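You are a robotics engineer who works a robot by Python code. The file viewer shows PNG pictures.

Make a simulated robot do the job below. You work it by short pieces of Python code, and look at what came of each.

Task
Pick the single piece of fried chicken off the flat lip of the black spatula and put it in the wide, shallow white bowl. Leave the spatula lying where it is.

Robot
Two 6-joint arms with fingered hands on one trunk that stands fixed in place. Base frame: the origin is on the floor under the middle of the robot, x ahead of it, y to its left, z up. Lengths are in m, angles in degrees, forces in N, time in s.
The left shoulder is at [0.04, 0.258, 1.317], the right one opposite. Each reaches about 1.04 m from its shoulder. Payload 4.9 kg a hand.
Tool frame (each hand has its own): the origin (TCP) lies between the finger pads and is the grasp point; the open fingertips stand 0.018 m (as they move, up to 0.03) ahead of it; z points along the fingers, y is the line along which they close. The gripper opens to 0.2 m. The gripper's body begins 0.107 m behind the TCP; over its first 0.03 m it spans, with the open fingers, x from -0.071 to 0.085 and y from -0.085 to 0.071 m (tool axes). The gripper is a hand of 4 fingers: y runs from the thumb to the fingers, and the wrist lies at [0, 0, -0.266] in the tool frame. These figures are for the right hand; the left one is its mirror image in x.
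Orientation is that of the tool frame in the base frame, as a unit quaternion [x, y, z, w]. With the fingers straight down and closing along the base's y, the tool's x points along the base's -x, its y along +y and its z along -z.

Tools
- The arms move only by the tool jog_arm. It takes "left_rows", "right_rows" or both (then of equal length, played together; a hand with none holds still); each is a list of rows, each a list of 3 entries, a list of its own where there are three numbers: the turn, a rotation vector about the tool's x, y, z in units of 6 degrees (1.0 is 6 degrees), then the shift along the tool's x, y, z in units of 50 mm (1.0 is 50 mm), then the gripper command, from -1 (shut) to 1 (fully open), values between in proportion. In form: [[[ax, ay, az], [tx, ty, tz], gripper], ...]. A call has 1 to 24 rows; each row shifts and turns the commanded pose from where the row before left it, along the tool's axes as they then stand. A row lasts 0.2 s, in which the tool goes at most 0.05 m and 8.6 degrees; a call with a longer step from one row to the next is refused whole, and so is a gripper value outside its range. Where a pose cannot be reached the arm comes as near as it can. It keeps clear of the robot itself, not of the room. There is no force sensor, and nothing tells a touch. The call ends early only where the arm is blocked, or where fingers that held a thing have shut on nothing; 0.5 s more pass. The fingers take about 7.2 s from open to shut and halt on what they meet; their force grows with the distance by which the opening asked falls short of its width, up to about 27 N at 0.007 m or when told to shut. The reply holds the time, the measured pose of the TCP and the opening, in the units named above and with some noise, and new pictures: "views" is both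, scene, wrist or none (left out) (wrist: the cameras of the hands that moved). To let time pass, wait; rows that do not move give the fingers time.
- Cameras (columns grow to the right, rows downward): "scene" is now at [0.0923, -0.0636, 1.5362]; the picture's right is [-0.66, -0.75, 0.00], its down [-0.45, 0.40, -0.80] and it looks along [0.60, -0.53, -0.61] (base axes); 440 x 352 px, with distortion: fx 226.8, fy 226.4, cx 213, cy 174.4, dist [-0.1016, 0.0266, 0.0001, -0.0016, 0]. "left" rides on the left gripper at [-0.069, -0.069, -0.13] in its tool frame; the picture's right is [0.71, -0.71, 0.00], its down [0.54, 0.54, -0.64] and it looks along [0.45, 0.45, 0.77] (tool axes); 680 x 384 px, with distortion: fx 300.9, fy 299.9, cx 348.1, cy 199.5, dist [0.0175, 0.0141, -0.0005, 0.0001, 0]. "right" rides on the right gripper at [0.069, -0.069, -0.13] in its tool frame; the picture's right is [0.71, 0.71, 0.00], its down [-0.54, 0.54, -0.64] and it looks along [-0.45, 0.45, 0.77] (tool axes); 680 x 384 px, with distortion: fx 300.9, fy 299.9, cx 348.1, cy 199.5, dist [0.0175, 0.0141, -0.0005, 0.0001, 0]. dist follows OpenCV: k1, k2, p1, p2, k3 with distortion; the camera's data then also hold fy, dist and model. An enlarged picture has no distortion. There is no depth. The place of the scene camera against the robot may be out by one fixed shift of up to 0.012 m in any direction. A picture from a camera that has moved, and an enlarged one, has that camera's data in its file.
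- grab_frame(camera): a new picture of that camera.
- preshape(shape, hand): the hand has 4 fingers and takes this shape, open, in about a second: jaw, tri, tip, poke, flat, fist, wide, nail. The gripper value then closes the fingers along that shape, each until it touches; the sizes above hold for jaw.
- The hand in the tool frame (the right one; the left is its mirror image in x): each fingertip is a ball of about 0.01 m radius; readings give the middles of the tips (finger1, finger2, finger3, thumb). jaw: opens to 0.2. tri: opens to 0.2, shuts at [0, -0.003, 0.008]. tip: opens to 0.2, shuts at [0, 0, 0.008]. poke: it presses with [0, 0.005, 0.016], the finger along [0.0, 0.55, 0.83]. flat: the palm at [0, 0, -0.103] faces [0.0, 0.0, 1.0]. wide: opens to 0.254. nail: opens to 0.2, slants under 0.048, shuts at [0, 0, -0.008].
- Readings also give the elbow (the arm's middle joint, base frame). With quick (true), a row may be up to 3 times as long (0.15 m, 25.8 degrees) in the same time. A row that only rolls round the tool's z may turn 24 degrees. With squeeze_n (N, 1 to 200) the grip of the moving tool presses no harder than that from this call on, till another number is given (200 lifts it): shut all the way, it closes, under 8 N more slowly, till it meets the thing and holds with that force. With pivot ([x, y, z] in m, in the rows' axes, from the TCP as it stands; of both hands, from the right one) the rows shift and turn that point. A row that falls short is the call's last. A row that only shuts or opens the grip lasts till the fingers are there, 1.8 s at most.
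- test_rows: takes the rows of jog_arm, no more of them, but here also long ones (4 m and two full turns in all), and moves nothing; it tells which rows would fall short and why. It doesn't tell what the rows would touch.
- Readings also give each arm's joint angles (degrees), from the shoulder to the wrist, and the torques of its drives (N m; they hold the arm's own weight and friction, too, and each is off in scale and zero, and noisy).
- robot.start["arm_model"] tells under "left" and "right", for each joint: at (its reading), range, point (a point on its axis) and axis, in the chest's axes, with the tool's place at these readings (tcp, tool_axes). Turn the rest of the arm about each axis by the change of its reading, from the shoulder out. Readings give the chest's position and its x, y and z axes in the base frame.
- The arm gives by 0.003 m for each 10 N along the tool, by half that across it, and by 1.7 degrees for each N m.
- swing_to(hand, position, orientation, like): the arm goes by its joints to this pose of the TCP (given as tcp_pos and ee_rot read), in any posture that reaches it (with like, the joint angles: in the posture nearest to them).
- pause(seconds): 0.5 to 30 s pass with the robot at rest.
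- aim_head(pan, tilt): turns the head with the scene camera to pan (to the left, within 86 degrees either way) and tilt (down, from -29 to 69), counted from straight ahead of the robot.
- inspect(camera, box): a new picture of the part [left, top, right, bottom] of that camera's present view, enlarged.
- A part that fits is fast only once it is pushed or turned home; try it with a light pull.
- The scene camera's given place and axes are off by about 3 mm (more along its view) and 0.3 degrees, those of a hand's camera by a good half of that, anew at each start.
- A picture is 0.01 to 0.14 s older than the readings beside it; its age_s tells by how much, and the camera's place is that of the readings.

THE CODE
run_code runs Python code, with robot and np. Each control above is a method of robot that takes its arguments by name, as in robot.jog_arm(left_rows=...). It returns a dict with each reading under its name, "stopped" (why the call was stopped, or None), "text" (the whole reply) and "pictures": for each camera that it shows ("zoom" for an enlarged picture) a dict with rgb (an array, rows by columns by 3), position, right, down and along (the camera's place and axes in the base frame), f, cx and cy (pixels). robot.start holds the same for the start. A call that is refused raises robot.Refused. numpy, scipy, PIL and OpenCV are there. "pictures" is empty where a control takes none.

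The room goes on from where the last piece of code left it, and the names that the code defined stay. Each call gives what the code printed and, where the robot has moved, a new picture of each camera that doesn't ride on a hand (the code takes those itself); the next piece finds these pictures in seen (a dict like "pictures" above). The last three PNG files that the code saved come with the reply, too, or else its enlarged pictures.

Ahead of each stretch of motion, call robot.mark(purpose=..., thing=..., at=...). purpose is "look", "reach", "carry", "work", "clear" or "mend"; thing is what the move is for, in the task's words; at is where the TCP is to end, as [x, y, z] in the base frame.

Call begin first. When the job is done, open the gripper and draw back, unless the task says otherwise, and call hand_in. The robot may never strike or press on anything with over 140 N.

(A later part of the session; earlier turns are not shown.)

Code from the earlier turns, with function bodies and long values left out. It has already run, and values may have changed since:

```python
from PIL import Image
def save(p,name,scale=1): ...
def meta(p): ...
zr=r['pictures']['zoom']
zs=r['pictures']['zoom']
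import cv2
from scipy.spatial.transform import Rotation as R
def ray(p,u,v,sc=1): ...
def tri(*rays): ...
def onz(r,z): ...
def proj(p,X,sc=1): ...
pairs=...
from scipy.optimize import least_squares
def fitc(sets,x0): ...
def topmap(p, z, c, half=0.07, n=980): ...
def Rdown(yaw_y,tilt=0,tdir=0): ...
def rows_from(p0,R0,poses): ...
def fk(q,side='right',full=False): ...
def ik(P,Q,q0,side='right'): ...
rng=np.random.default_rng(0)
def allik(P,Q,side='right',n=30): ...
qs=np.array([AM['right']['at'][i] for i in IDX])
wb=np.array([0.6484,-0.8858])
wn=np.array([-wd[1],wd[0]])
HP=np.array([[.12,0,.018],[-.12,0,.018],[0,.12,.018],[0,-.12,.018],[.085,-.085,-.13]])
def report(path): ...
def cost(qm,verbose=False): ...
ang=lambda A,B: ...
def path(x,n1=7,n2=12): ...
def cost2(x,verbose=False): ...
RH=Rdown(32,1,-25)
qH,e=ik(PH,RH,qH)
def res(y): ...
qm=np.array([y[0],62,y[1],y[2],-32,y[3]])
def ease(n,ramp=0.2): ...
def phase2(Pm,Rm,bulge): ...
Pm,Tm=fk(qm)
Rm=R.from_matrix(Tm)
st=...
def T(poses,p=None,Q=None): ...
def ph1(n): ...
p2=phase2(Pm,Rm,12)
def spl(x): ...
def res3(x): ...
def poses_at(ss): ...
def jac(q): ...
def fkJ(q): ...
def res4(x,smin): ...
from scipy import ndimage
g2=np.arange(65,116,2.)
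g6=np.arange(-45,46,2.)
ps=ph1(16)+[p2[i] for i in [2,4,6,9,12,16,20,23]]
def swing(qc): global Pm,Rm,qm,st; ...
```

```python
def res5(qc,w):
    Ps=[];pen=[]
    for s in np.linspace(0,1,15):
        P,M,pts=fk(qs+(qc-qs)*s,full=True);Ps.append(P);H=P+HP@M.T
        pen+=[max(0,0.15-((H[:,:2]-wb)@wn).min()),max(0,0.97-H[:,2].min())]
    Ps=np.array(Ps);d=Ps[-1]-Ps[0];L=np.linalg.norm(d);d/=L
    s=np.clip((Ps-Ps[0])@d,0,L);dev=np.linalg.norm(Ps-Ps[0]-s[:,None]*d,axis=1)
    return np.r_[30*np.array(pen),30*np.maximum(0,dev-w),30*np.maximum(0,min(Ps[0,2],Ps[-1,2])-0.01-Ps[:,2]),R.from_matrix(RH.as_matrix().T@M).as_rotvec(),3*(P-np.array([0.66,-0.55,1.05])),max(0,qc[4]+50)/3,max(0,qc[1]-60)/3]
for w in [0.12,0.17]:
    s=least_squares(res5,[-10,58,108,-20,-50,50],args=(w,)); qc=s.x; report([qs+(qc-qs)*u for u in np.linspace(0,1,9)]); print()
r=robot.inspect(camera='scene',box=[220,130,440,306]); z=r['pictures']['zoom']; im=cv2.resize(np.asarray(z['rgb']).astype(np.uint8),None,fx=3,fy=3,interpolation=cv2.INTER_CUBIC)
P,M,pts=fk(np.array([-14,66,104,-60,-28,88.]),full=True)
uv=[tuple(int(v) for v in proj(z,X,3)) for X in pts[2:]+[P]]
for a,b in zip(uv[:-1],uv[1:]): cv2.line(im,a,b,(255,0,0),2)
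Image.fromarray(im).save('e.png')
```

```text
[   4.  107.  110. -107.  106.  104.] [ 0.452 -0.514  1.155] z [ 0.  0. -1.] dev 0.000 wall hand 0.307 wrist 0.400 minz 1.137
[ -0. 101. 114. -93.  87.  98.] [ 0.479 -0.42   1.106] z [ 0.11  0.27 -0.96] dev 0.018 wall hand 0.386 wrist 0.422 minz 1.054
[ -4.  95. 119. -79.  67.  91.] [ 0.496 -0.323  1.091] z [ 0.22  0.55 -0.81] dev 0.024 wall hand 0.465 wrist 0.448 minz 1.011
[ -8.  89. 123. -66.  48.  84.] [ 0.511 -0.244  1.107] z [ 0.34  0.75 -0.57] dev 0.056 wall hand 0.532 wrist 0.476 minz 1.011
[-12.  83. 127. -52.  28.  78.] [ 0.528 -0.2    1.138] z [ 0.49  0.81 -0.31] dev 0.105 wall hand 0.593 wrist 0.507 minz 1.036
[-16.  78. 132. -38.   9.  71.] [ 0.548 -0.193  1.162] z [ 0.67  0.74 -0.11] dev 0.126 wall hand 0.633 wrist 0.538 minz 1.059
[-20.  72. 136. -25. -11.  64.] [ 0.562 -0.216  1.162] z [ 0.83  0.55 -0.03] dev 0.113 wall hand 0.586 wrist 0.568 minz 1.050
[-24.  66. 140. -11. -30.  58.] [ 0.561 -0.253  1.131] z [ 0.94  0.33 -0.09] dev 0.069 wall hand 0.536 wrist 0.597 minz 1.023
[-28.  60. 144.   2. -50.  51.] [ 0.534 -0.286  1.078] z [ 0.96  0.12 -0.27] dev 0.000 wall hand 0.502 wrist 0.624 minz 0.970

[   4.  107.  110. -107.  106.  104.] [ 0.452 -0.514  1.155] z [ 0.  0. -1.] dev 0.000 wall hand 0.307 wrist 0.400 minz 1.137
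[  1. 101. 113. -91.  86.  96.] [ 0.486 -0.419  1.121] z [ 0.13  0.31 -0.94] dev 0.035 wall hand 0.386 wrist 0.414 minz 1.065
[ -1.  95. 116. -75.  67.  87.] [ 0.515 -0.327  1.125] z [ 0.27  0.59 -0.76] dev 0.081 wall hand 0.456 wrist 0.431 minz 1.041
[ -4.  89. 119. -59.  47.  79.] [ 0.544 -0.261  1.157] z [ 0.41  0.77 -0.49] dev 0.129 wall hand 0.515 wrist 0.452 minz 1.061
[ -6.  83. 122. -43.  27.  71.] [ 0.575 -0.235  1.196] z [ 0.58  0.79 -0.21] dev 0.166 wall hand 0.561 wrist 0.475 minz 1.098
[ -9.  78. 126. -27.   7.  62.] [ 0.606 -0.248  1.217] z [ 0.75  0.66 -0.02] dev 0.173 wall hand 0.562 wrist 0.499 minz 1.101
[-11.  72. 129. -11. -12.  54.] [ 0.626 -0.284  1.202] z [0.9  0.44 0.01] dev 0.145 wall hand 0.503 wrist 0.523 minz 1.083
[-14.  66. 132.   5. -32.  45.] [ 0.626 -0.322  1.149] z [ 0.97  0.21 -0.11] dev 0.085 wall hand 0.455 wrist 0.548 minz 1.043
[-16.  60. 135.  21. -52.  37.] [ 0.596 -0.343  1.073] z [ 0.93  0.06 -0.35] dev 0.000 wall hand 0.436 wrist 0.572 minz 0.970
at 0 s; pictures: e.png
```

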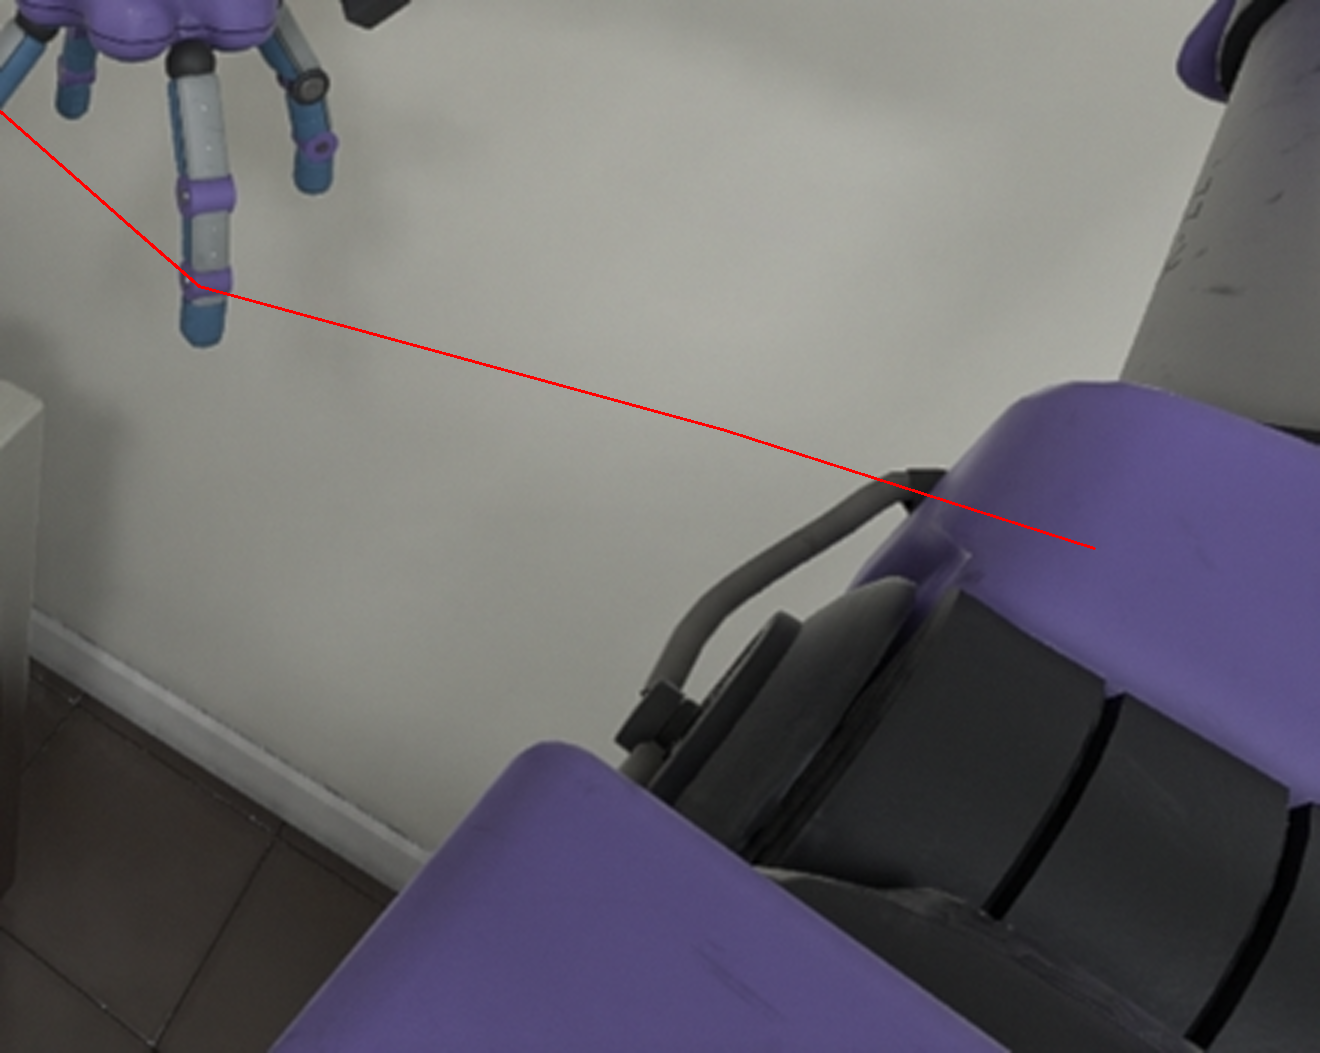

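```python
Pc=np.array([0.67,-0.545,1.05]);Qc=Rdown(32,1,-25)
for q in allik(Pc,Qc): print(np.round(q))
qc,e=ik(Pc,Qc,qH);print(qc,e,(Pc[:2]-wb)@wn)
robot.mark(purpose='reach',thing='piece of fried chicken',at=[0.722,-0.571,0.87])
swing(qc)
```

```text
[  52.6795   29.8244   64.4549   94.4702 -164.       28.0226] 0.0018188484560696504 0.3318299367324722
t: 11.7
left_tcp_pos: [0.7379, -0.0186, 1.1143]
left_ee_rot: [0.249, 0.968, -0.001, 0.0]
left_finger_gap: 0.2
left_shape: jaw
left_fingertips: [[-0.1102, 0.0002, 0.0082], [0.0002, 0.1104, 0.0083], [0.1093, 0.0003, 0.0083], [-0.0001, -0.1102, 0.0081]]
left_joint angles: [74.7, -22.9, 0.0, 36.7, 53.4, -147.5, 140.6]
left_joint torques: [33.06, -3.3, 1.06, 11.51, 0.05, 0.02, -0.04]
left_elbow: [0.3766, 0.1131, 1.257]
right_tcp_pos: [0.6711, -0.545, 1.0495]
right_ee_rot: [0.484, 0.875, 0.002, 0.011]
right_finger_gap: 0.2001
right_shape: jaw
right_fingertips: [[0.1098, 0.0003, 0.0084], [-0.0003, 0.1087, 0.0079], [-0.1089, -0.0002, 0.0082], [-0.0005, -0.1096, 0.0085]]
right_joint angles: [52.8, 29.8, 0.0, 64.2, 94.6, -164.1, 28.0]
right_joint torques: [27.31, 9.05, -1.02, 11.24, 0.16, -0.16, 0.15]
right_elbow: [0.318, -0.4451, 1.1474]
chest position: [-0.0, 0.0012, 1.3165]
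chest axes: [[1.0, 0.0, -0.0001], [0.0, 1.0, -0.0001], [0.0001, 0.0001, 1.0]]
head pan, tilt: [-41.3, 37.3]
at 12 s; pictures: scene
```

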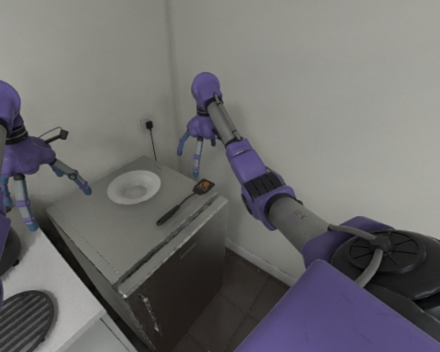

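```python
def zoom_at(cam,X,w):
    p=robot.grab_frame(camera=cam)['pictures'][cam]; u,v=proj(p,X); H,W=p['rgb'].shape[:2]; h=w*H/W
    l=int(np.clip(u-w/2,0,W-w));t=int(np.clip(v-h/2,0,H-h))
    return p,robot.inspect(camera=cam,box=[l,t,int(l+w),int(t+h)])['pictures']['zoom']
C=np.array([0.722,-0.571,0.856])
r1,zr1=zoom_at('right',C,170); save(r1,'r1.png',2); save(zr1,'zr1.png',2); print(meta(zr1))
s1,zs1=zoom_at('scene',C,40); save(zs1,'zs1.png',3); print(meta(zs1))
```

```text
{'position': array([ 0.5742, -0.5227,  1.1765]), 'right': array([0.2221, 0.975 , 0.001 ]), 'down': array([ 0.7334, -0.1678,  0.6588]), 'along': array([ 0.6425, -0.1456, -0.7523]), 'f': 1205.4, 'cx': 392.1, 'cy': 526.6, 'age_s': 0.021}
{'position': array([ 0.0924, -0.0635,  1.5362]), 'right': array([-0.6601, -0.7512,  0.0001]), 'down': array([-0.4549,  0.3996, -0.7958]), 'along': array([ 0.5978, -0.5254, -0.6055]), 'f': 2480.6, 'cx': 307.6, 'cy': 58.7, 'age_s': 0.047}
at 12 s; pictures: r1.png, zr1.png, zs1.png
```

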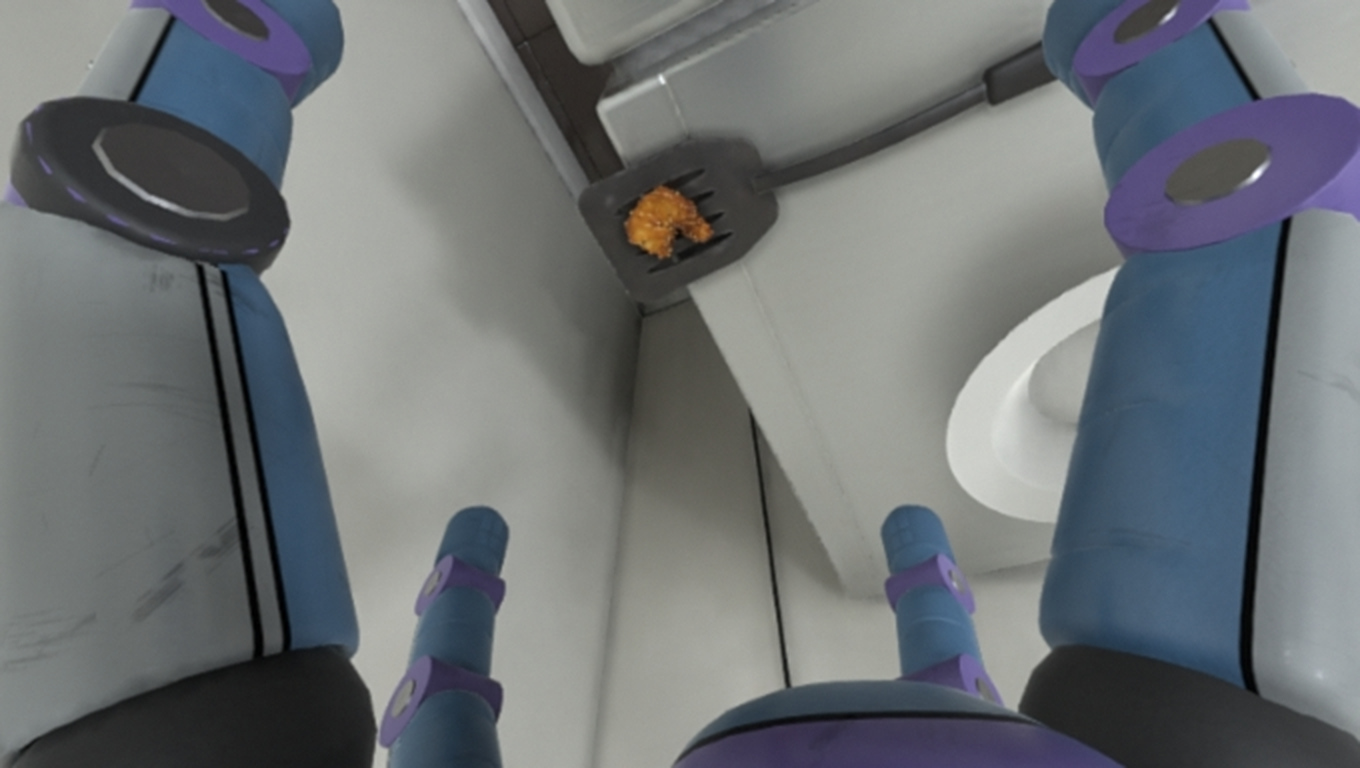

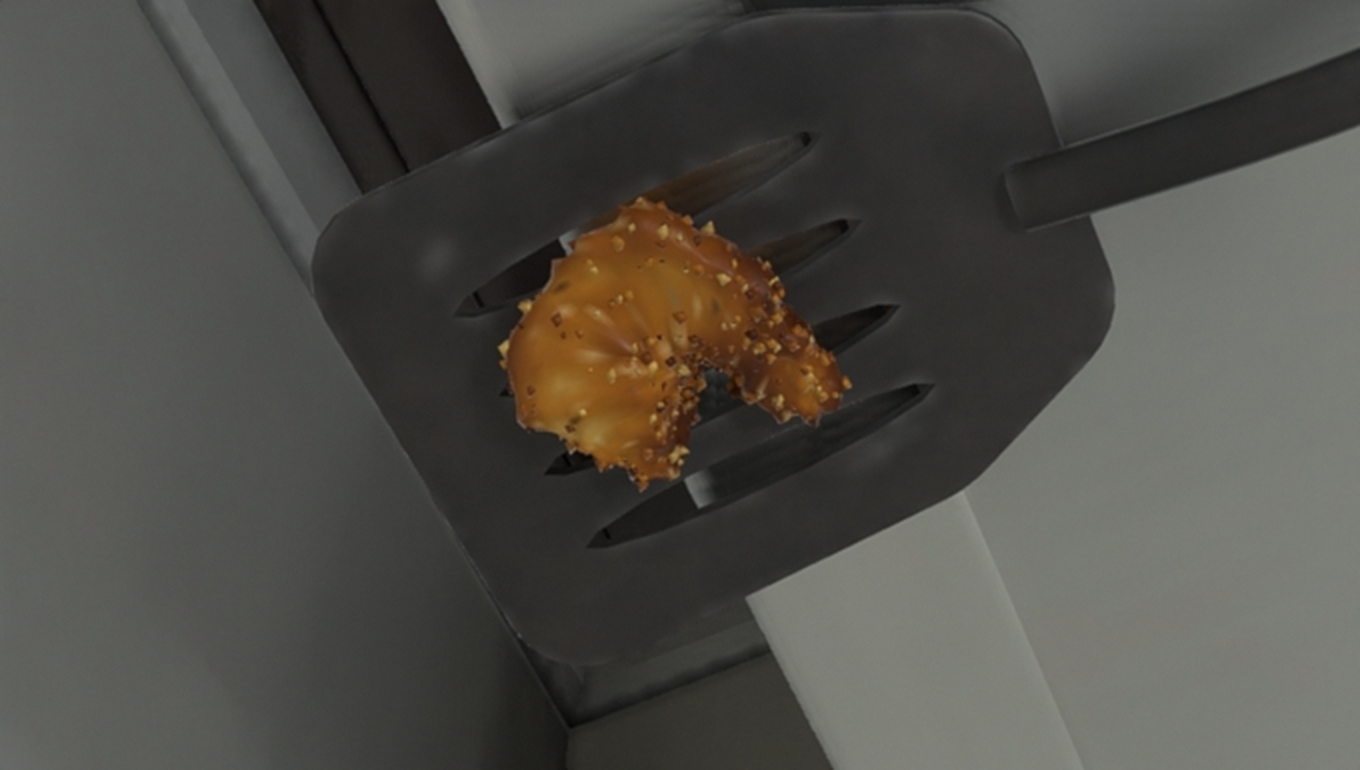

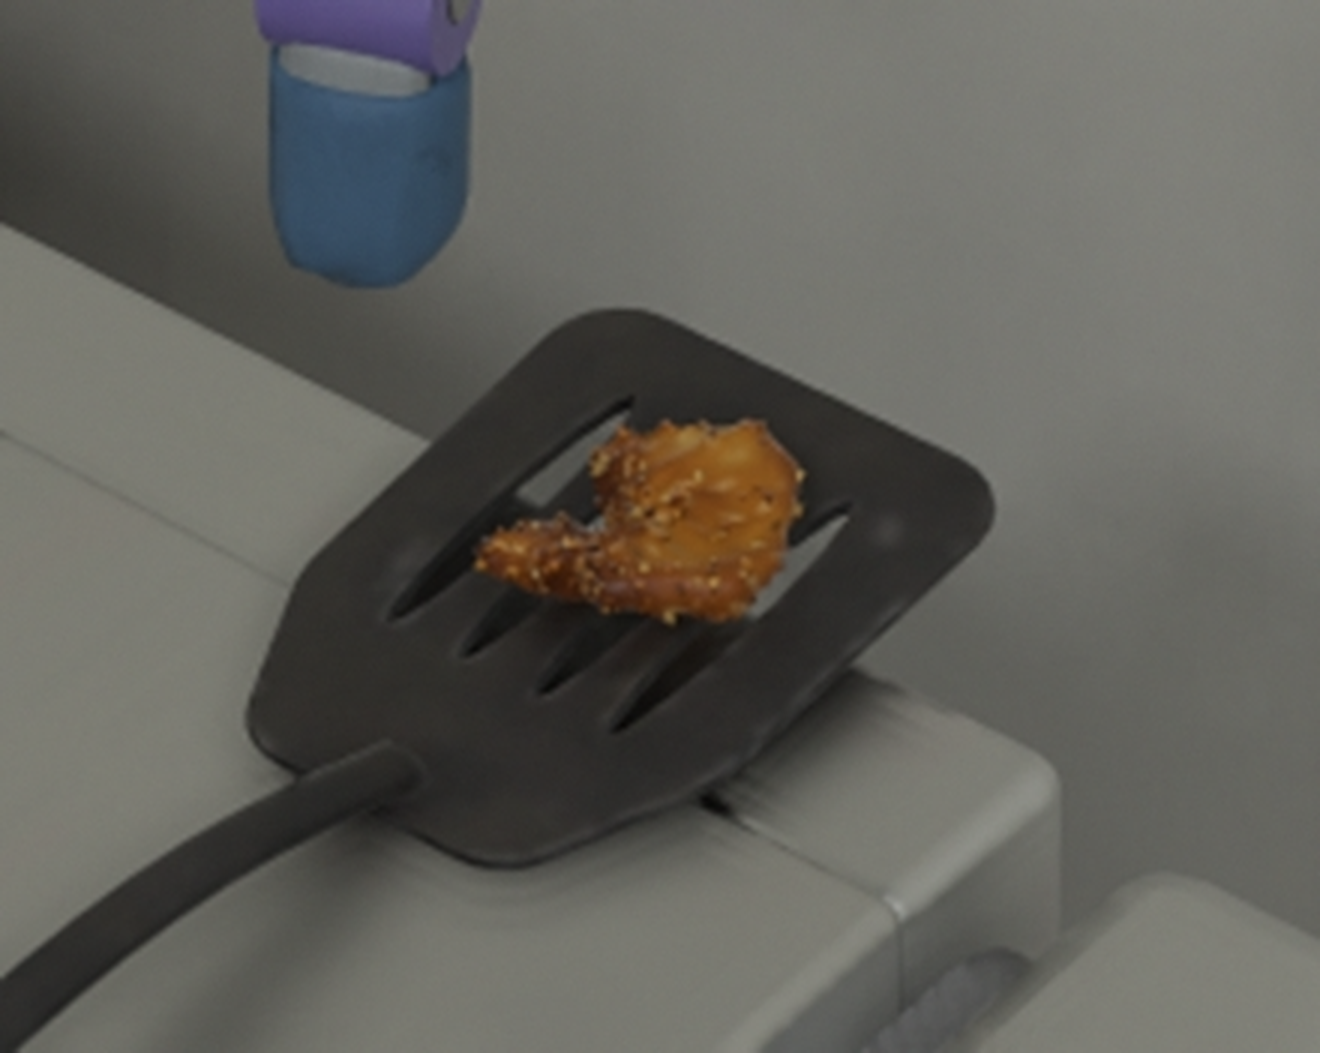

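```python
v1={'s1far':(453,316),'s1h':(820,134),'s2h':(862,220),'s3h':(901,305),'s4h':(936,385),'s4far':(586,547),'dark spot':(557,320),'crumb':(503,350),'spot':(435,255)}
for k,c in v1.items():
    a,b=pairs[k]; print(k,'hand-hand',*tri(ray(zr,*a,2),ray(zr1,*c,2)),'hand1-scene',*tri(ray(zs,*b,3),ray(zr1,*c,2)))
Image.fromarray(topmap(zr1,0.857,(0.725,-0.57))).save('t1.png')
pc=np.array(st['right_tcp_pos']);Rc=R.from_quat(st['right_ee_rot']); print(pc-Pm,np.degrees((Rc*Rm.inv()).as_rotvec()))
```

```text
s1far hand-hand [ 0.6996 -0.5964  0.8676] [0.0003, 0.0003] hand1-scene [ 0.7076 -0.5961  0.8571] [0.0048, 0.0048]
s1h hand-hand [ 0.6889 -0.5432  0.8617] [0.0006, 0.0006] hand1-scene [ 0.6955 -0.5418  0.8533] [0.0042, 0.0042]
s2h hand-hand [ 0.7011 -0.5403  0.8623] [0.0004, 0.0004] hand1-scene [ 0.7087 -0.5387  0.853 ] [0.0044, 0.0044]
s3h hand-hand [ 0.7139 -0.5376  0.8621] [0.0003, 0.0003] hand1-scene [ 0.7224 -0.536   0.8521] [0.0044, 0.0044]
s4h hand-hand [ 0.7262 -0.535   0.8626] [0.0004, 0.0004] hand1-scene [ 0.7354 -0.5336  0.852 ] [0.0043, 0.0043]
s4far hand-hand [ 0.7369 -0.5885  0.868 ] [0.0003, 0.0003] hand1-scene [ 0.7477 -0.5889  0.8554] [0.0046, 0.0046]
dark spot hand-hand [ 0.6995 -0.5812  0.8765] [0.0003, 0.0003] hand1-scene [ 0.7073 -0.58    0.8681] [0.0051, 0.0051]
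crumb hand-hand [ 0.7028 -0.5899  0.8746] [0.0001, 0.0001] hand1-scene [ 0.7109 -0.5894  0.8643] [0.0046, 0.0046]
spot hand-hand [ 0.6909 -0.596   0.8677] [0.0004, 0.0004] hand1-scene [ 0.698  -0.5951  0.8592] [0.0049, 0.0049]
[0.0001 0.0006 0.0003] [-0.0205  0.0387  0.1004]
at 12 s; pictures: t1.png
```

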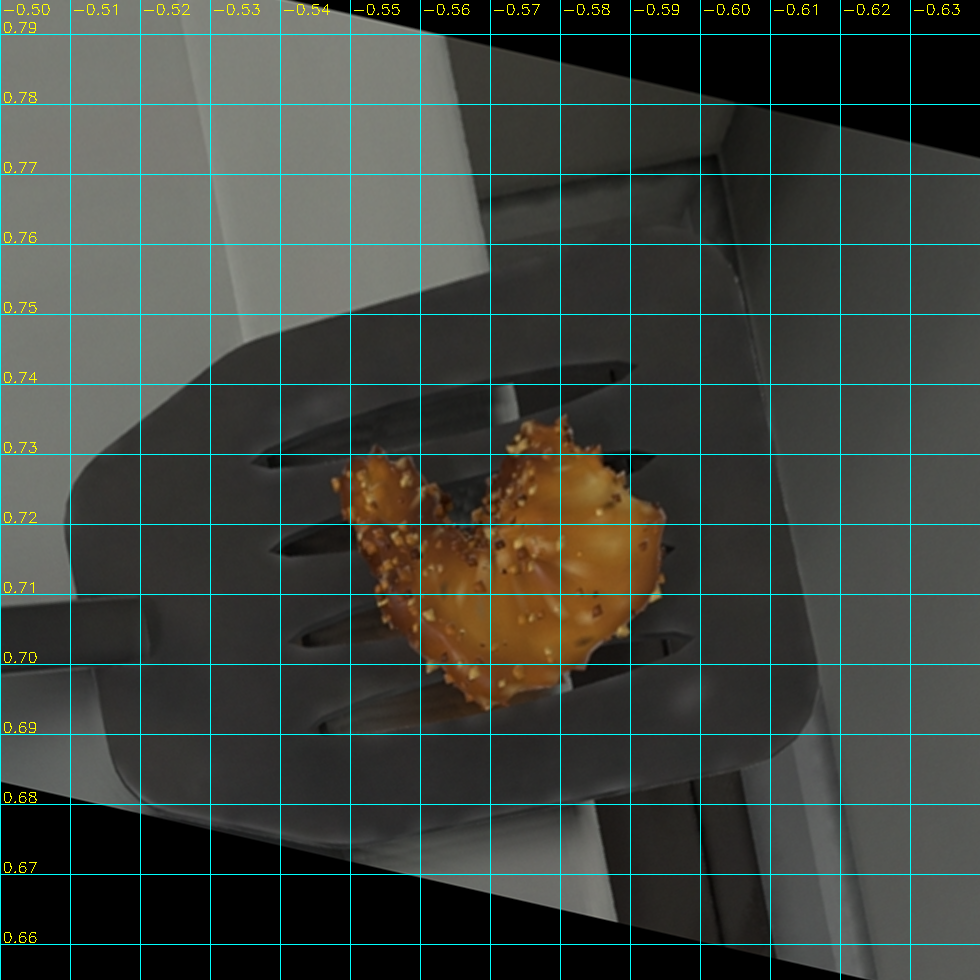

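```python
cmdP,cmdR,cmdG=Pm.copy(),Rm,1.0
def G(gap): return gap/0.1-1
def seg(P1,R1,g1,n,ctrl=None,ramp=0.25,start=None):
    P0,Q0,g0=start or (cmdP,cmdR,cmdG); P1=np.array(P1,float); rv=(R1*Q0.inv()).as_rotvec(); out=[]
    pts=[P0]+[np.array(c,float) for c in (ctrl or [])]+[P1]
    for i,s in enumerate(ease(n,ramp)):
        b=list(pts)
        while len(b)>1: b=[(1-s)*u+s*v for u,v in zip(b[:-1],b[1:])]
        out.append((b[0],R.from_rotvec(rv*s)*Q0,g0+(g1-g0)*(i+1)/n))
    return out
def show(st):
    for k in ['stopped','t','right_tcp_pos','right_ee_rot','right_finger_gap','right_fingertips','right_joint angles','right_joint torques']: print(k,st[k])
def go(poses,**kw):
    global cmdP,cmdR,cmdG,st
    st=robot.jog_arm(right_rows=rows_from(cmdP,cmdR,poses),**kw)
    cmdP,cmdR,cmdG=poses[-1]; show(st)
    print('err',np.array(st['right_tcp_pos'])-cmdP,np.degrees((R.from_quat(st['right_ee_rot'])*cmdR.inv()).as_rotvec()))
st1=st
ps=seg([0.707,-0.569,0.93],Rdown(32,5,-72),G(0.07),22,ctrl=[[0.702,-0.563,1.0]])
t=T(ps,cmdP,cmdR);print(t)
if t.startswith('every'):
    robot.mark(purpose='reach',thing='piece of fried chicken',at=[0.707,-0.57,0.885])
    go(ps)
    C=np.array([0.707,-0.570,0.873])
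    r2,zr2b=zoom_at('right',C,260); save(r2,'r1.png',2); save(zr2b,'zr1.png',2); print(meta(zr2b))
    s2,zs2=zoom_at('scene',C+[0,0,0.03],56); save(zs2,'zs1.png',3); print(meta(zs2))
```

```text
every row is in reach
stopped None
t 17.1
right_tcp_pos [0.7063, -0.5683, 0.9309]
right_ee_rot [0.485, 0.874, -0.026, 0.03]
right_finger_gap 0.0699
right_fingertips [[0.0438, -0.0003, 0.0073], [0.0, 0.0444, 0.0083], [-0.0443, -0.0004, 0.0083], [0.0, -0.0437, 0.0081]]
right_joint angles [52.4, 25.9, 0.0, 47.9, 55.5, -124.2, -6.9]
right_joint torques [27.92, 8.17, -1.02, 13.41, 0.08, -0.2, 0.17]
err [-0.0007  0.0007  0.0009] [ 0.4838 -0.0191 -0.0462]
{'position': array([ 0.61  , -0.5359,  1.0539]), 'right': array([ 0.2248,  0.9721, -0.0671]), 'down': array([ 0.7291, -0.1221,  0.6734]), 'along': array([ 0.6463, -0.2003, -0.7363]), 'f': 789.6, 'cx': 337.7, 'cy': 376.9, 'age_s': 0.05}
{'position': array([ 0.0923, -0.0636,  1.5362]), 'right': array([-0.6601, -0.7512,  0.    ]), 'down': array([-0.4548,  0.3997, -0.7959]), 'along': array([ 0.5978, -0.5253, -0.6055]), 'f': 1776.8, 'cx': 267.1, 'cy': 146.6, 'age_s': 0.042}
at 17 s; pictures: scene, r1.png, zr1.png, zs1.png
```

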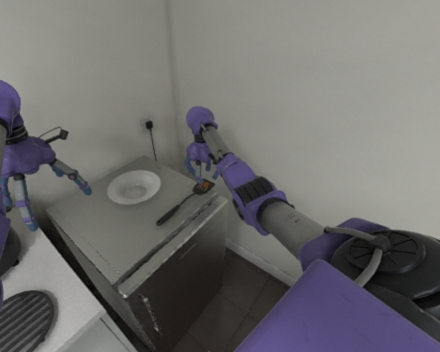

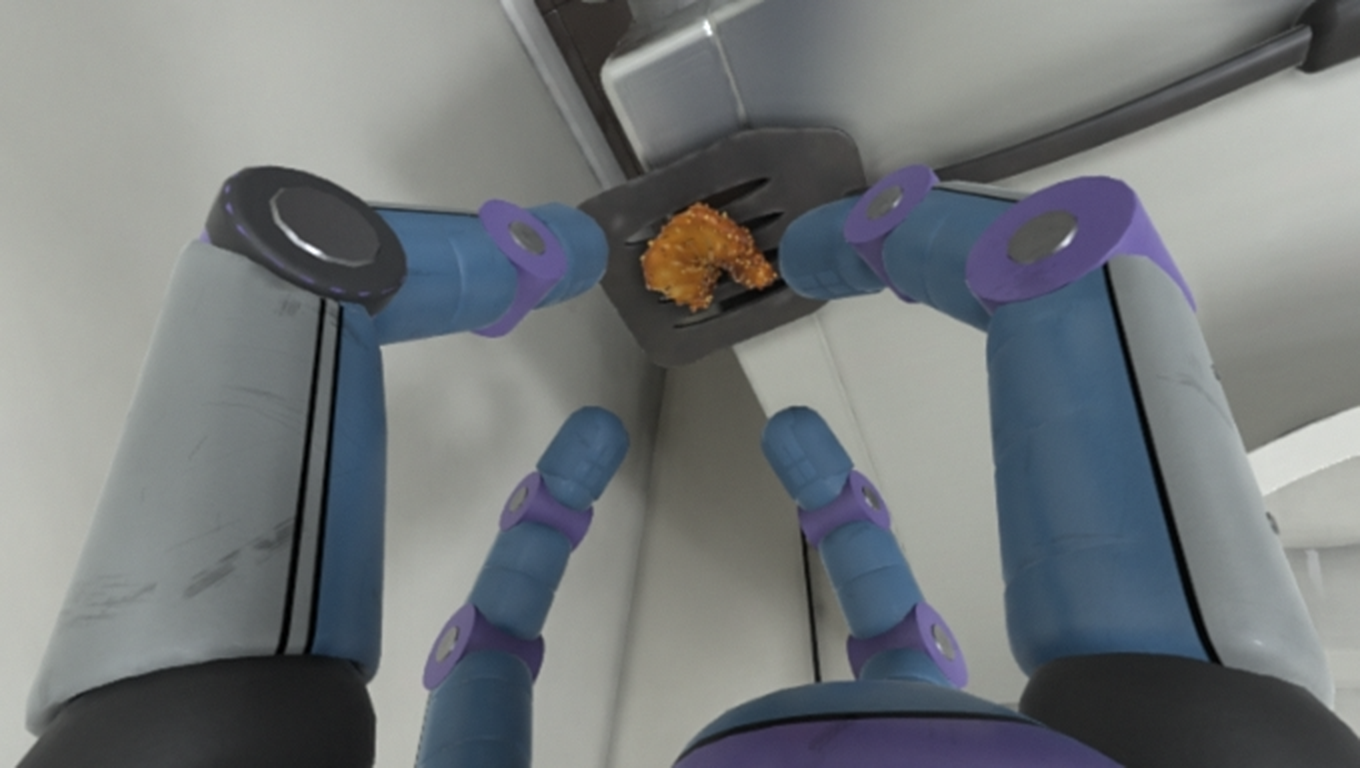

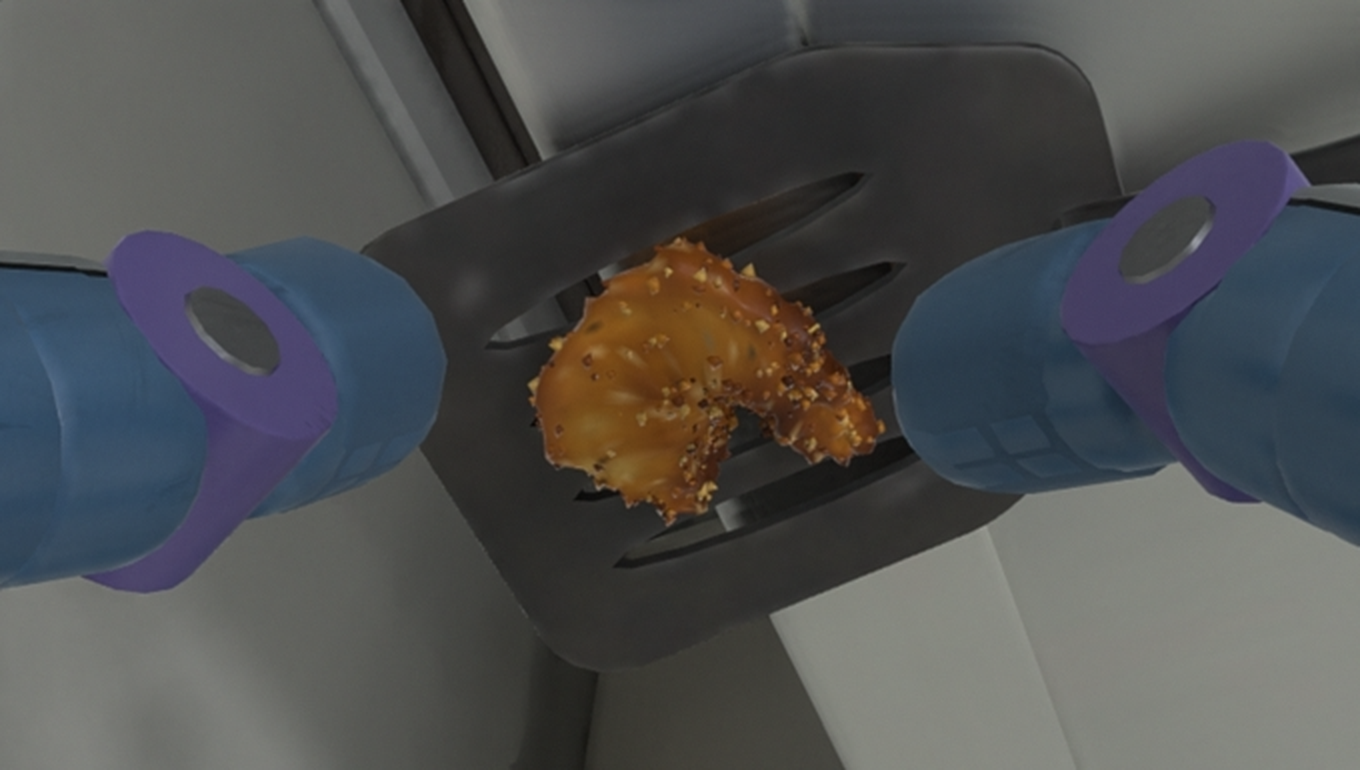

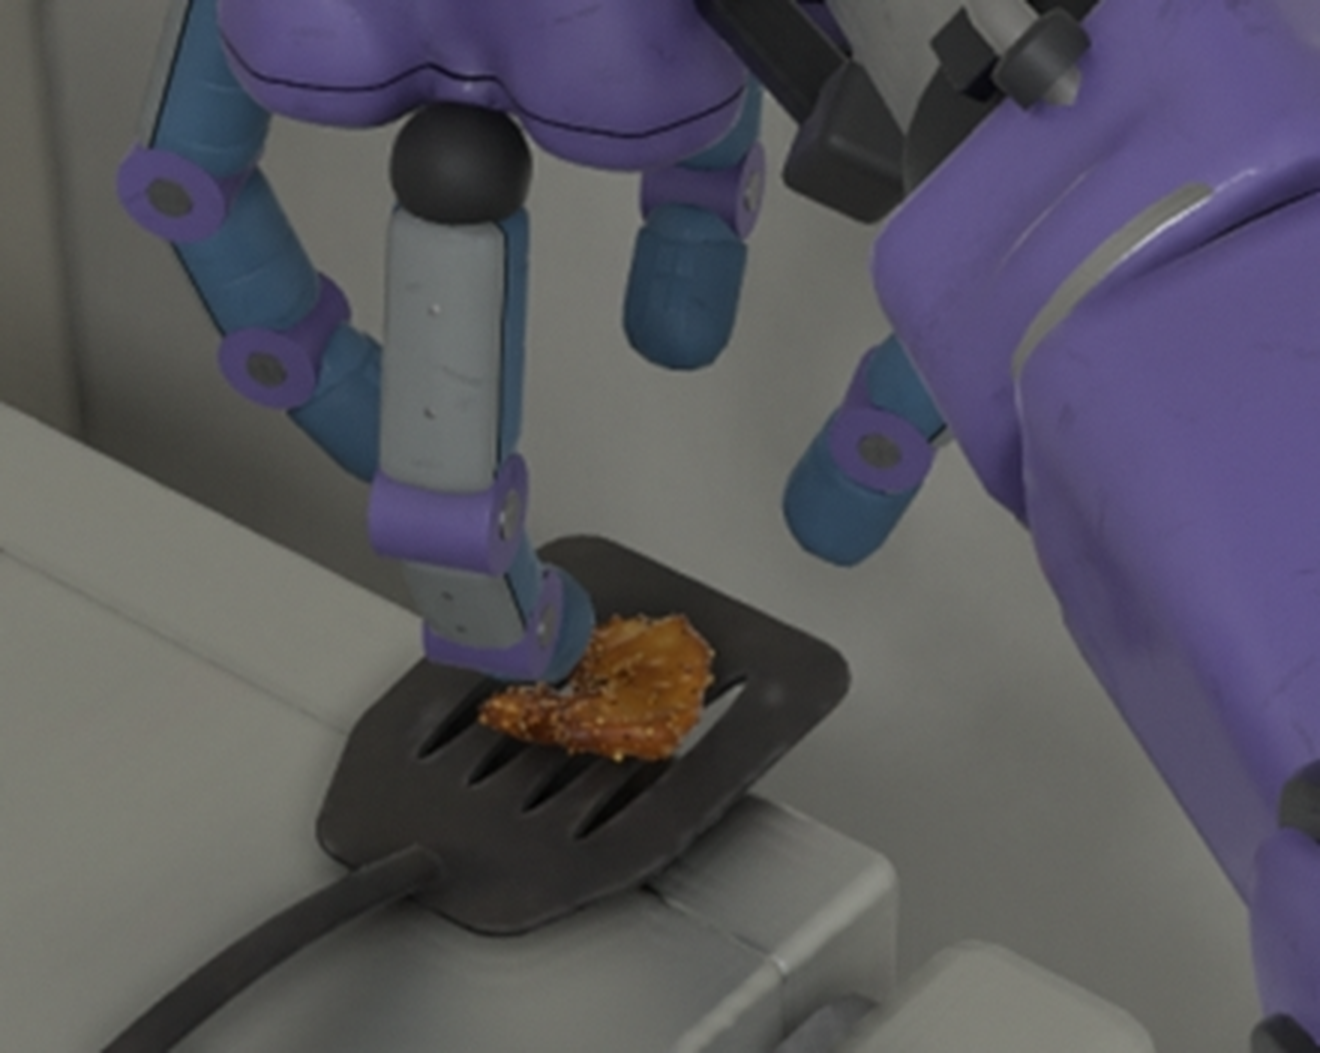

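```python
st2=st
def tips(st): return np.array(st['right_tcp_pos'])+R.from_quat(st['right_ee_rot']).apply(np.array(st['right_fingertips']))
def overlay(p,Xs,sc,name,rad=0.01):
    im=cv2.resize(np.asarray(p['rgb']).astype(np.uint8),None,fx=sc,fy=sc,interpolation=cv2.INTER_CUBIC)
    for X in Xs:
        d=X-p['position'];d=d/np.linalg.norm(d);a=np.cross(d,[0,0,1]);a/=np.linalg.norm(a);b=np.cross(d,a)
        pts=np.array([proj(p,X+rad*(a*np.cos(t)+b*np.sin(t)),sc) for t in np.linspace(0,6.283,40)])
        cv2.polylines(im,[np.round(pts).astype(np.int32)],True,(255,255,0),1); print(name,proj(p,X,sc))
    Image.fromarray(im).save(name)
_,zt=zoom_at('right',cmdP+[0,0,-0.008],260)
overlay(zt,tips(st2),2,'o1.png'); overlay(zs2,tips(st2),3,'o2.png')
_,zc=zoom_at('right',C,150); save(zc,'zc.png',2)
```

```text
o1.png [1015.5224  118.522 ]
o1.png [949.5909 610.2439]
o1.png [413.4639 607.0151]
o1.png [344.8365 116.0557]
o2.png [593.0606 629.1062]
o2.png [443.2286 439.935 ]
o2.png [736.5583 331.3399]
o2.png [887.9839 515.5716]
at 17 s; pictures: o1.png, o2.png, zc.png
```

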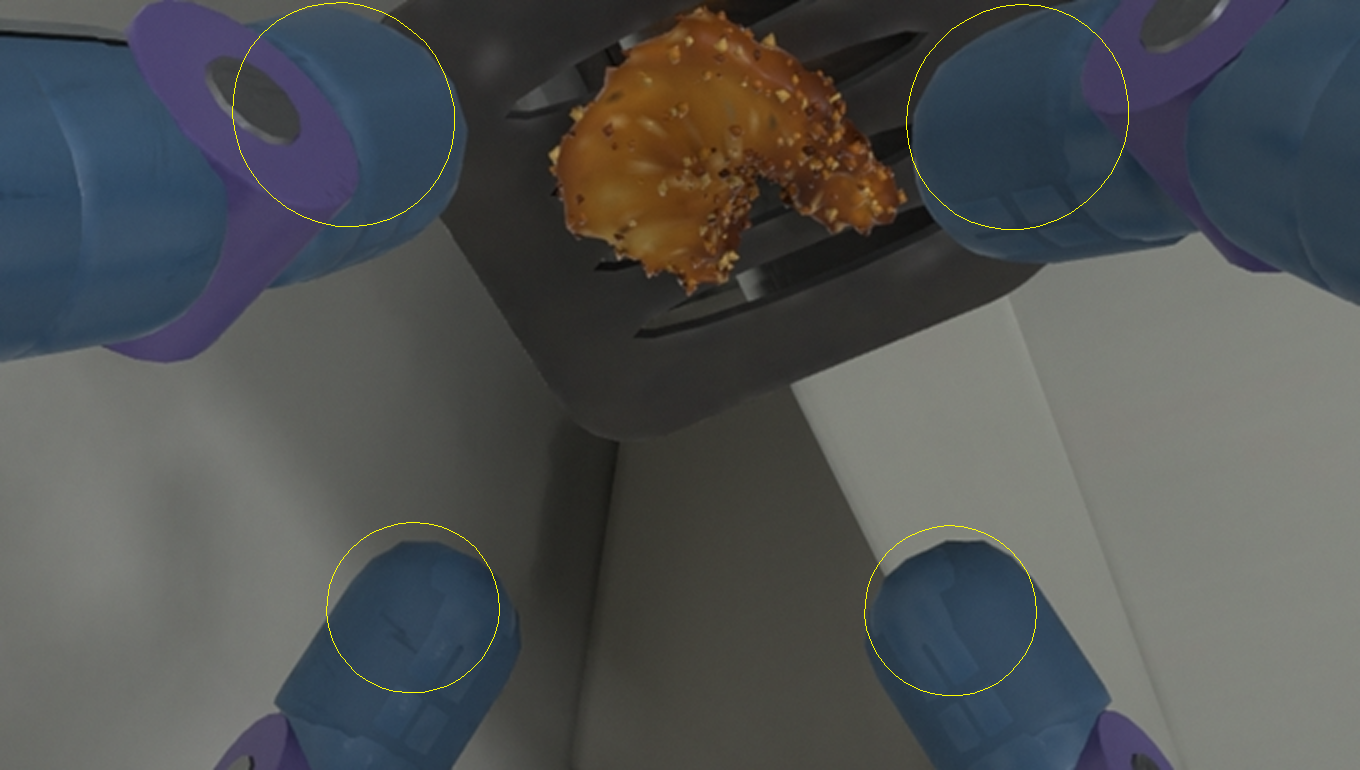

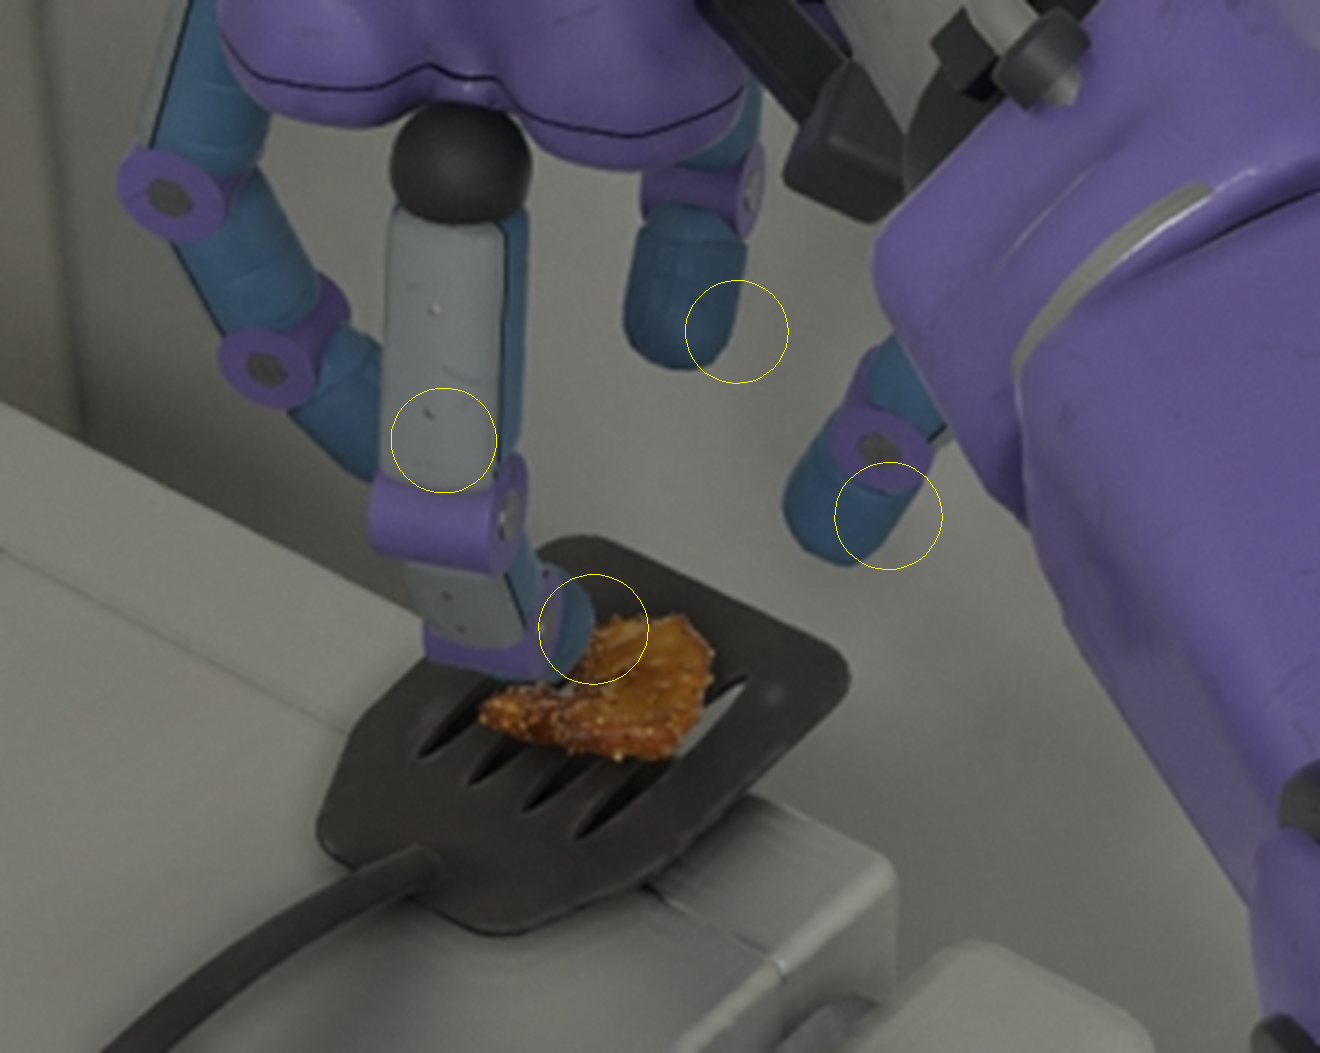

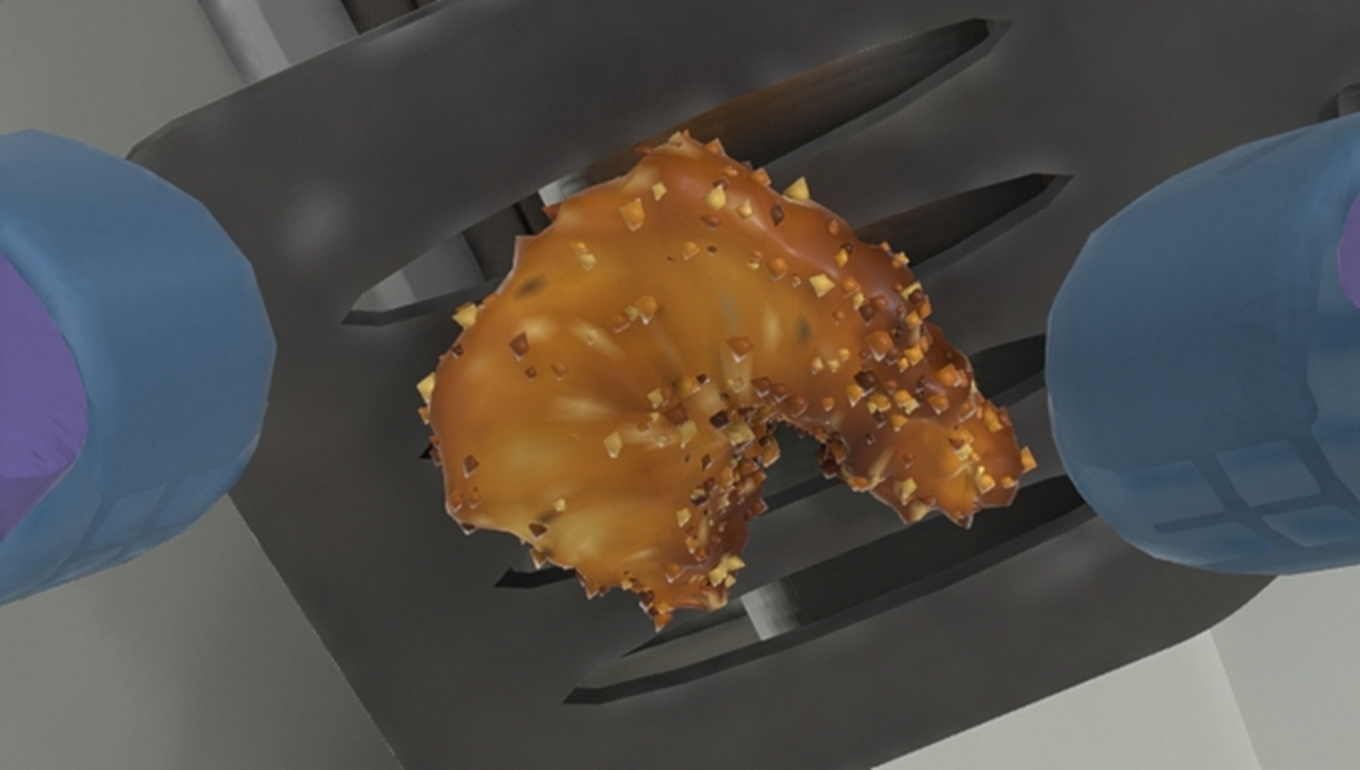

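```python
views={'zr':(zr,2,'h',0),'zr1':(zr1,2,'h',1),'zc':(zc,2,'h',2),'zt':(zt,2,'h',2),'zr2b':(zr2b,2,'h',2),'r2':(r2,2,'h',2),'zs':(zs,3,'s',None),'zs1':(zs1,3,'s',None),'zs2':(zs2,3,'s',None)}
obs={
's1far':{'zr':(382,322),'zr1':(453,316),'zc':(341,323),'zs1':(853,500)},
's1h':{'zr':(767,323),'zr1':(821,134),'zc':(1015,22),'zs1':(610,735)},
's2h':{'zr':(770,392),'zr1':(862,220),'zc':(1074,176),'zs1':(536,696)},
's3h':{'zr':(773,459),'zr1':(901,305),'zs1':(460,659)},
's4h':{'zr':(776,524),'zr1':(936,385),'zs1':(388,621)},
's4far':{'zr':(410,523),'zr1':(586,547),'zc':(562,702),'zs1':(635,395)},
's3far':{'zr':(401,460),'zr1':(544,473),'zc':(494,585)},
'dark':{'zr':(476,382),'zr1':(557,320),'zc':(519,345),'zs1':(767,497)},
'crumbA':{'zr':(417,377),'zr1':(503,350),'zc':(426,387),'zs1':(801,475)},
'crumbB':{'zr':(453,354),'zr1':(524,307),'zc':(465,316),'zs1':(798,510)},
'crumbC':{'zr':(637,362),'zr1':(708,229),'zc':(797,190),'zs1':(670,618)},
'crumbD':{'zr':(701,511),'zr1':(847,383),'zc':(1027,460),'zs1':(480,566)},
'crumbE':{'zr':(633,414),'zr1':(724,280),'zc':(821,285),'zs1':(644,566)},
'crumbF':{'zr1':(678,457),'zc':(727,570),'zs1':(597,464)},
'crumbG':{'zr1':(663,232),'zc':(716,197),'zs1':(714,582)},
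'seam':{'zr':(738,25),'r2':(708,28),'zs1':(897,908)},
'p1':{'zr2b':(1168,238),'zs2':(546,628)},'pt':{'zr2b':(232,330),'zs2':(880,451)},'p2':{'r2':(868,498),'zs2':(266,369)},'p2m':{'r2':(940,640),'zs2':(170,197)},'p3':{'r2':(518,500),'zs2':(753,188)},'p1m':{'r2':(1042,237),'zs2':(510,513)},
}
tp=tips(st2)
known=[(tp[0],'zt',(1023,137),8),(tp[1],'zt',(955,626),7),(tp[2],'zt',(424,624),7),(tp[3],'zt',(355,130),8),(tp[0],'zs2',(541,622),6),(tp[2],'zs2',(679,317),5),(tp[3],'zs2',(837,510),5)]
def corr(p,kind,idx,x):
    q=dict(p); M=np.stack([p['right'],p['down'],p['along']],1); e=x[0:6] if kind=='h' else x[6:12]
    pos=p['position']+M@e[:3]; M=M@R.from_rotvec(e[3:]).as_matrix()
    if idx is not None:
        e=x[12+6*idx:18+6*idx]; pos=pos+e[:3]; M=R.from_rotvec(e[3:]).as_matrix()@M
    q.update(position=pos,right=M[:,0],down=M[:,1],along=M[:,2]); return q
names=list(obs);NV=3;NP=12+6*NV
sig=np.r_[[.002]*3,[.0035]*3,[.007]*3,[.005]*3,([.0003]*3+[.001]*3)*NV]
def resB(x):
    V={k:corr(p,kind,idx,x) for k,(p,sc,kind,idx) in views.items()}; out=[x[:NP]/sig]
    for i,n in enumerate(names):
        X=x[NP+3*i:NP+3+3*i]
        for k,uv in obs[n].items(): out.append((proj(V[k],X,views[k][1])-uv)/2.0)
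    for X,k,uv,s in known: out.append((proj(V[k],X,views[k][1])-uv)/s)
    return np.concatenate(out)
xi=np.r_[np.zeros(NP),np.concatenate([tri(*[ray(views[k][0],*uv,views[k][1]) for k,uv in obs[n].items()])[0] for n in names])]
B=least_squares(resB,xi,x_scale=0.001); cov=np.linalg.inv(B.jac.T@B.jac); print(B.cost,np.abs(B.fun).max(),B.x[:12])
PT={n:B.x[NP+3*i:NP+3+3*i] for i,n in enumerate(names)}
A=np.array([PT[n] for n in names[:7]]); cb=A.mean(0); nb=np.linalg.svd(A-cb)[2][2]; nb*=np.sign(nb[2]); print('plane',cb,nb)
for i,n in enumerate(names): print(n,PT[n],np.sqrt(np.diag(cov))[NP+3*i:NP+3+3*i],'h %.4f'%((PT[n]-cb)@nb))
Image.fromarray(topmap(corr(zr2b,'h',2,B.x),cb[2]+0.007,(0.71,-0.57),half=0.06)).save('t1.png')
```

```text
16.347164510335123 1.2600193507082258 [-0.0012 -0.0011 -0.0008  0.0031  0.0029  0.002   0.0034 -0.      0.0043
 -0.002   0.0063  0.0013]
plane [ 0.7134 -0.562   0.8588] [-0.0219  0.0785  0.9967]
s1far [ 0.7001 -0.5974  0.8611] [0.0008 0.0005 0.0012] h -0.0002
s1h [ 0.6886 -0.5429  0.8566] [0.0007 0.0005 0.0011] h -0.0002
s2h [ 0.701  -0.5402  0.8571] [0.0008 0.0005 0.0011] h 0.0003
s3h [ 0.714  -0.5375  0.8567] [0.0009 0.0005 0.0012] h -0.0001
s4h [ 0.7266 -0.5349  0.857 ] [0.0009 0.0005 0.0013] h 0.0000
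s4far [ 0.7382 -0.5894  0.8611] [0.0009 0.0006 0.0013] h -0.0004
s3far [ 0.7251 -0.5918  0.8619] [0.001  0.0006 0.0015] h 0.0005
dark [ 0.7001 -0.5819  0.8701] [0.0008 0.0005 0.0011] h 0.0100
crumbA [ 0.7036 -0.5906  0.8674] [0.0008 0.0005 0.0011] h 0.0065
crumbB [ 0.6989 -0.5863  0.8663] [0.0008 0.0005 0.0011] h 0.0059
crumbC [ 0.6952 -0.56    0.8636] [0.0008 0.0005 0.0011] h 0.0053
crumbD [ 0.7201 -0.5465  0.8647] [0.0008 0.0005 0.0012] h 0.0069
crumbE [ 0.6993 -0.5589  0.8709] [0.0008 0.0005 0.0011] h 0.0126
crumbF [ 0.7247 -0.5716  0.8662] [0.0009 0.0005 0.0012] h 0.0064
crumbG [ 0.6919 -0.5652  0.8692] [0.0007 0.0005 0.0011] h 0.0106
seam [ 0.6437 -0.5558  0.8479] [0.0008 0.0005 0.0012] h -0.0089
p1 [ 0.6657 -0.5193  0.936 ] [0.0007 0.0004 0.001 ] h 0.0814
pt [ 0.6544 -0.5891  0.9464] [0.0008 0.0008 0.0014] h 0.0865
p2 [ 0.7564 -0.5265  0.9387] [0.0013 0.0007 0.0013] h 0.0815
p2m [ 0.7664 -0.515   0.9778] [0.0013 0.0006 0.001 ] h 0.1211
p3 [ 0.7322 -0.6265  0.9467] [0.0064 0.0052 0.0057] h 0.0821
p1m [ 0.6559 -0.5049  0.9751] [0.0008 0.0005 0.001 ] h 0.1216
at 17 s; pictures: t1.png
```

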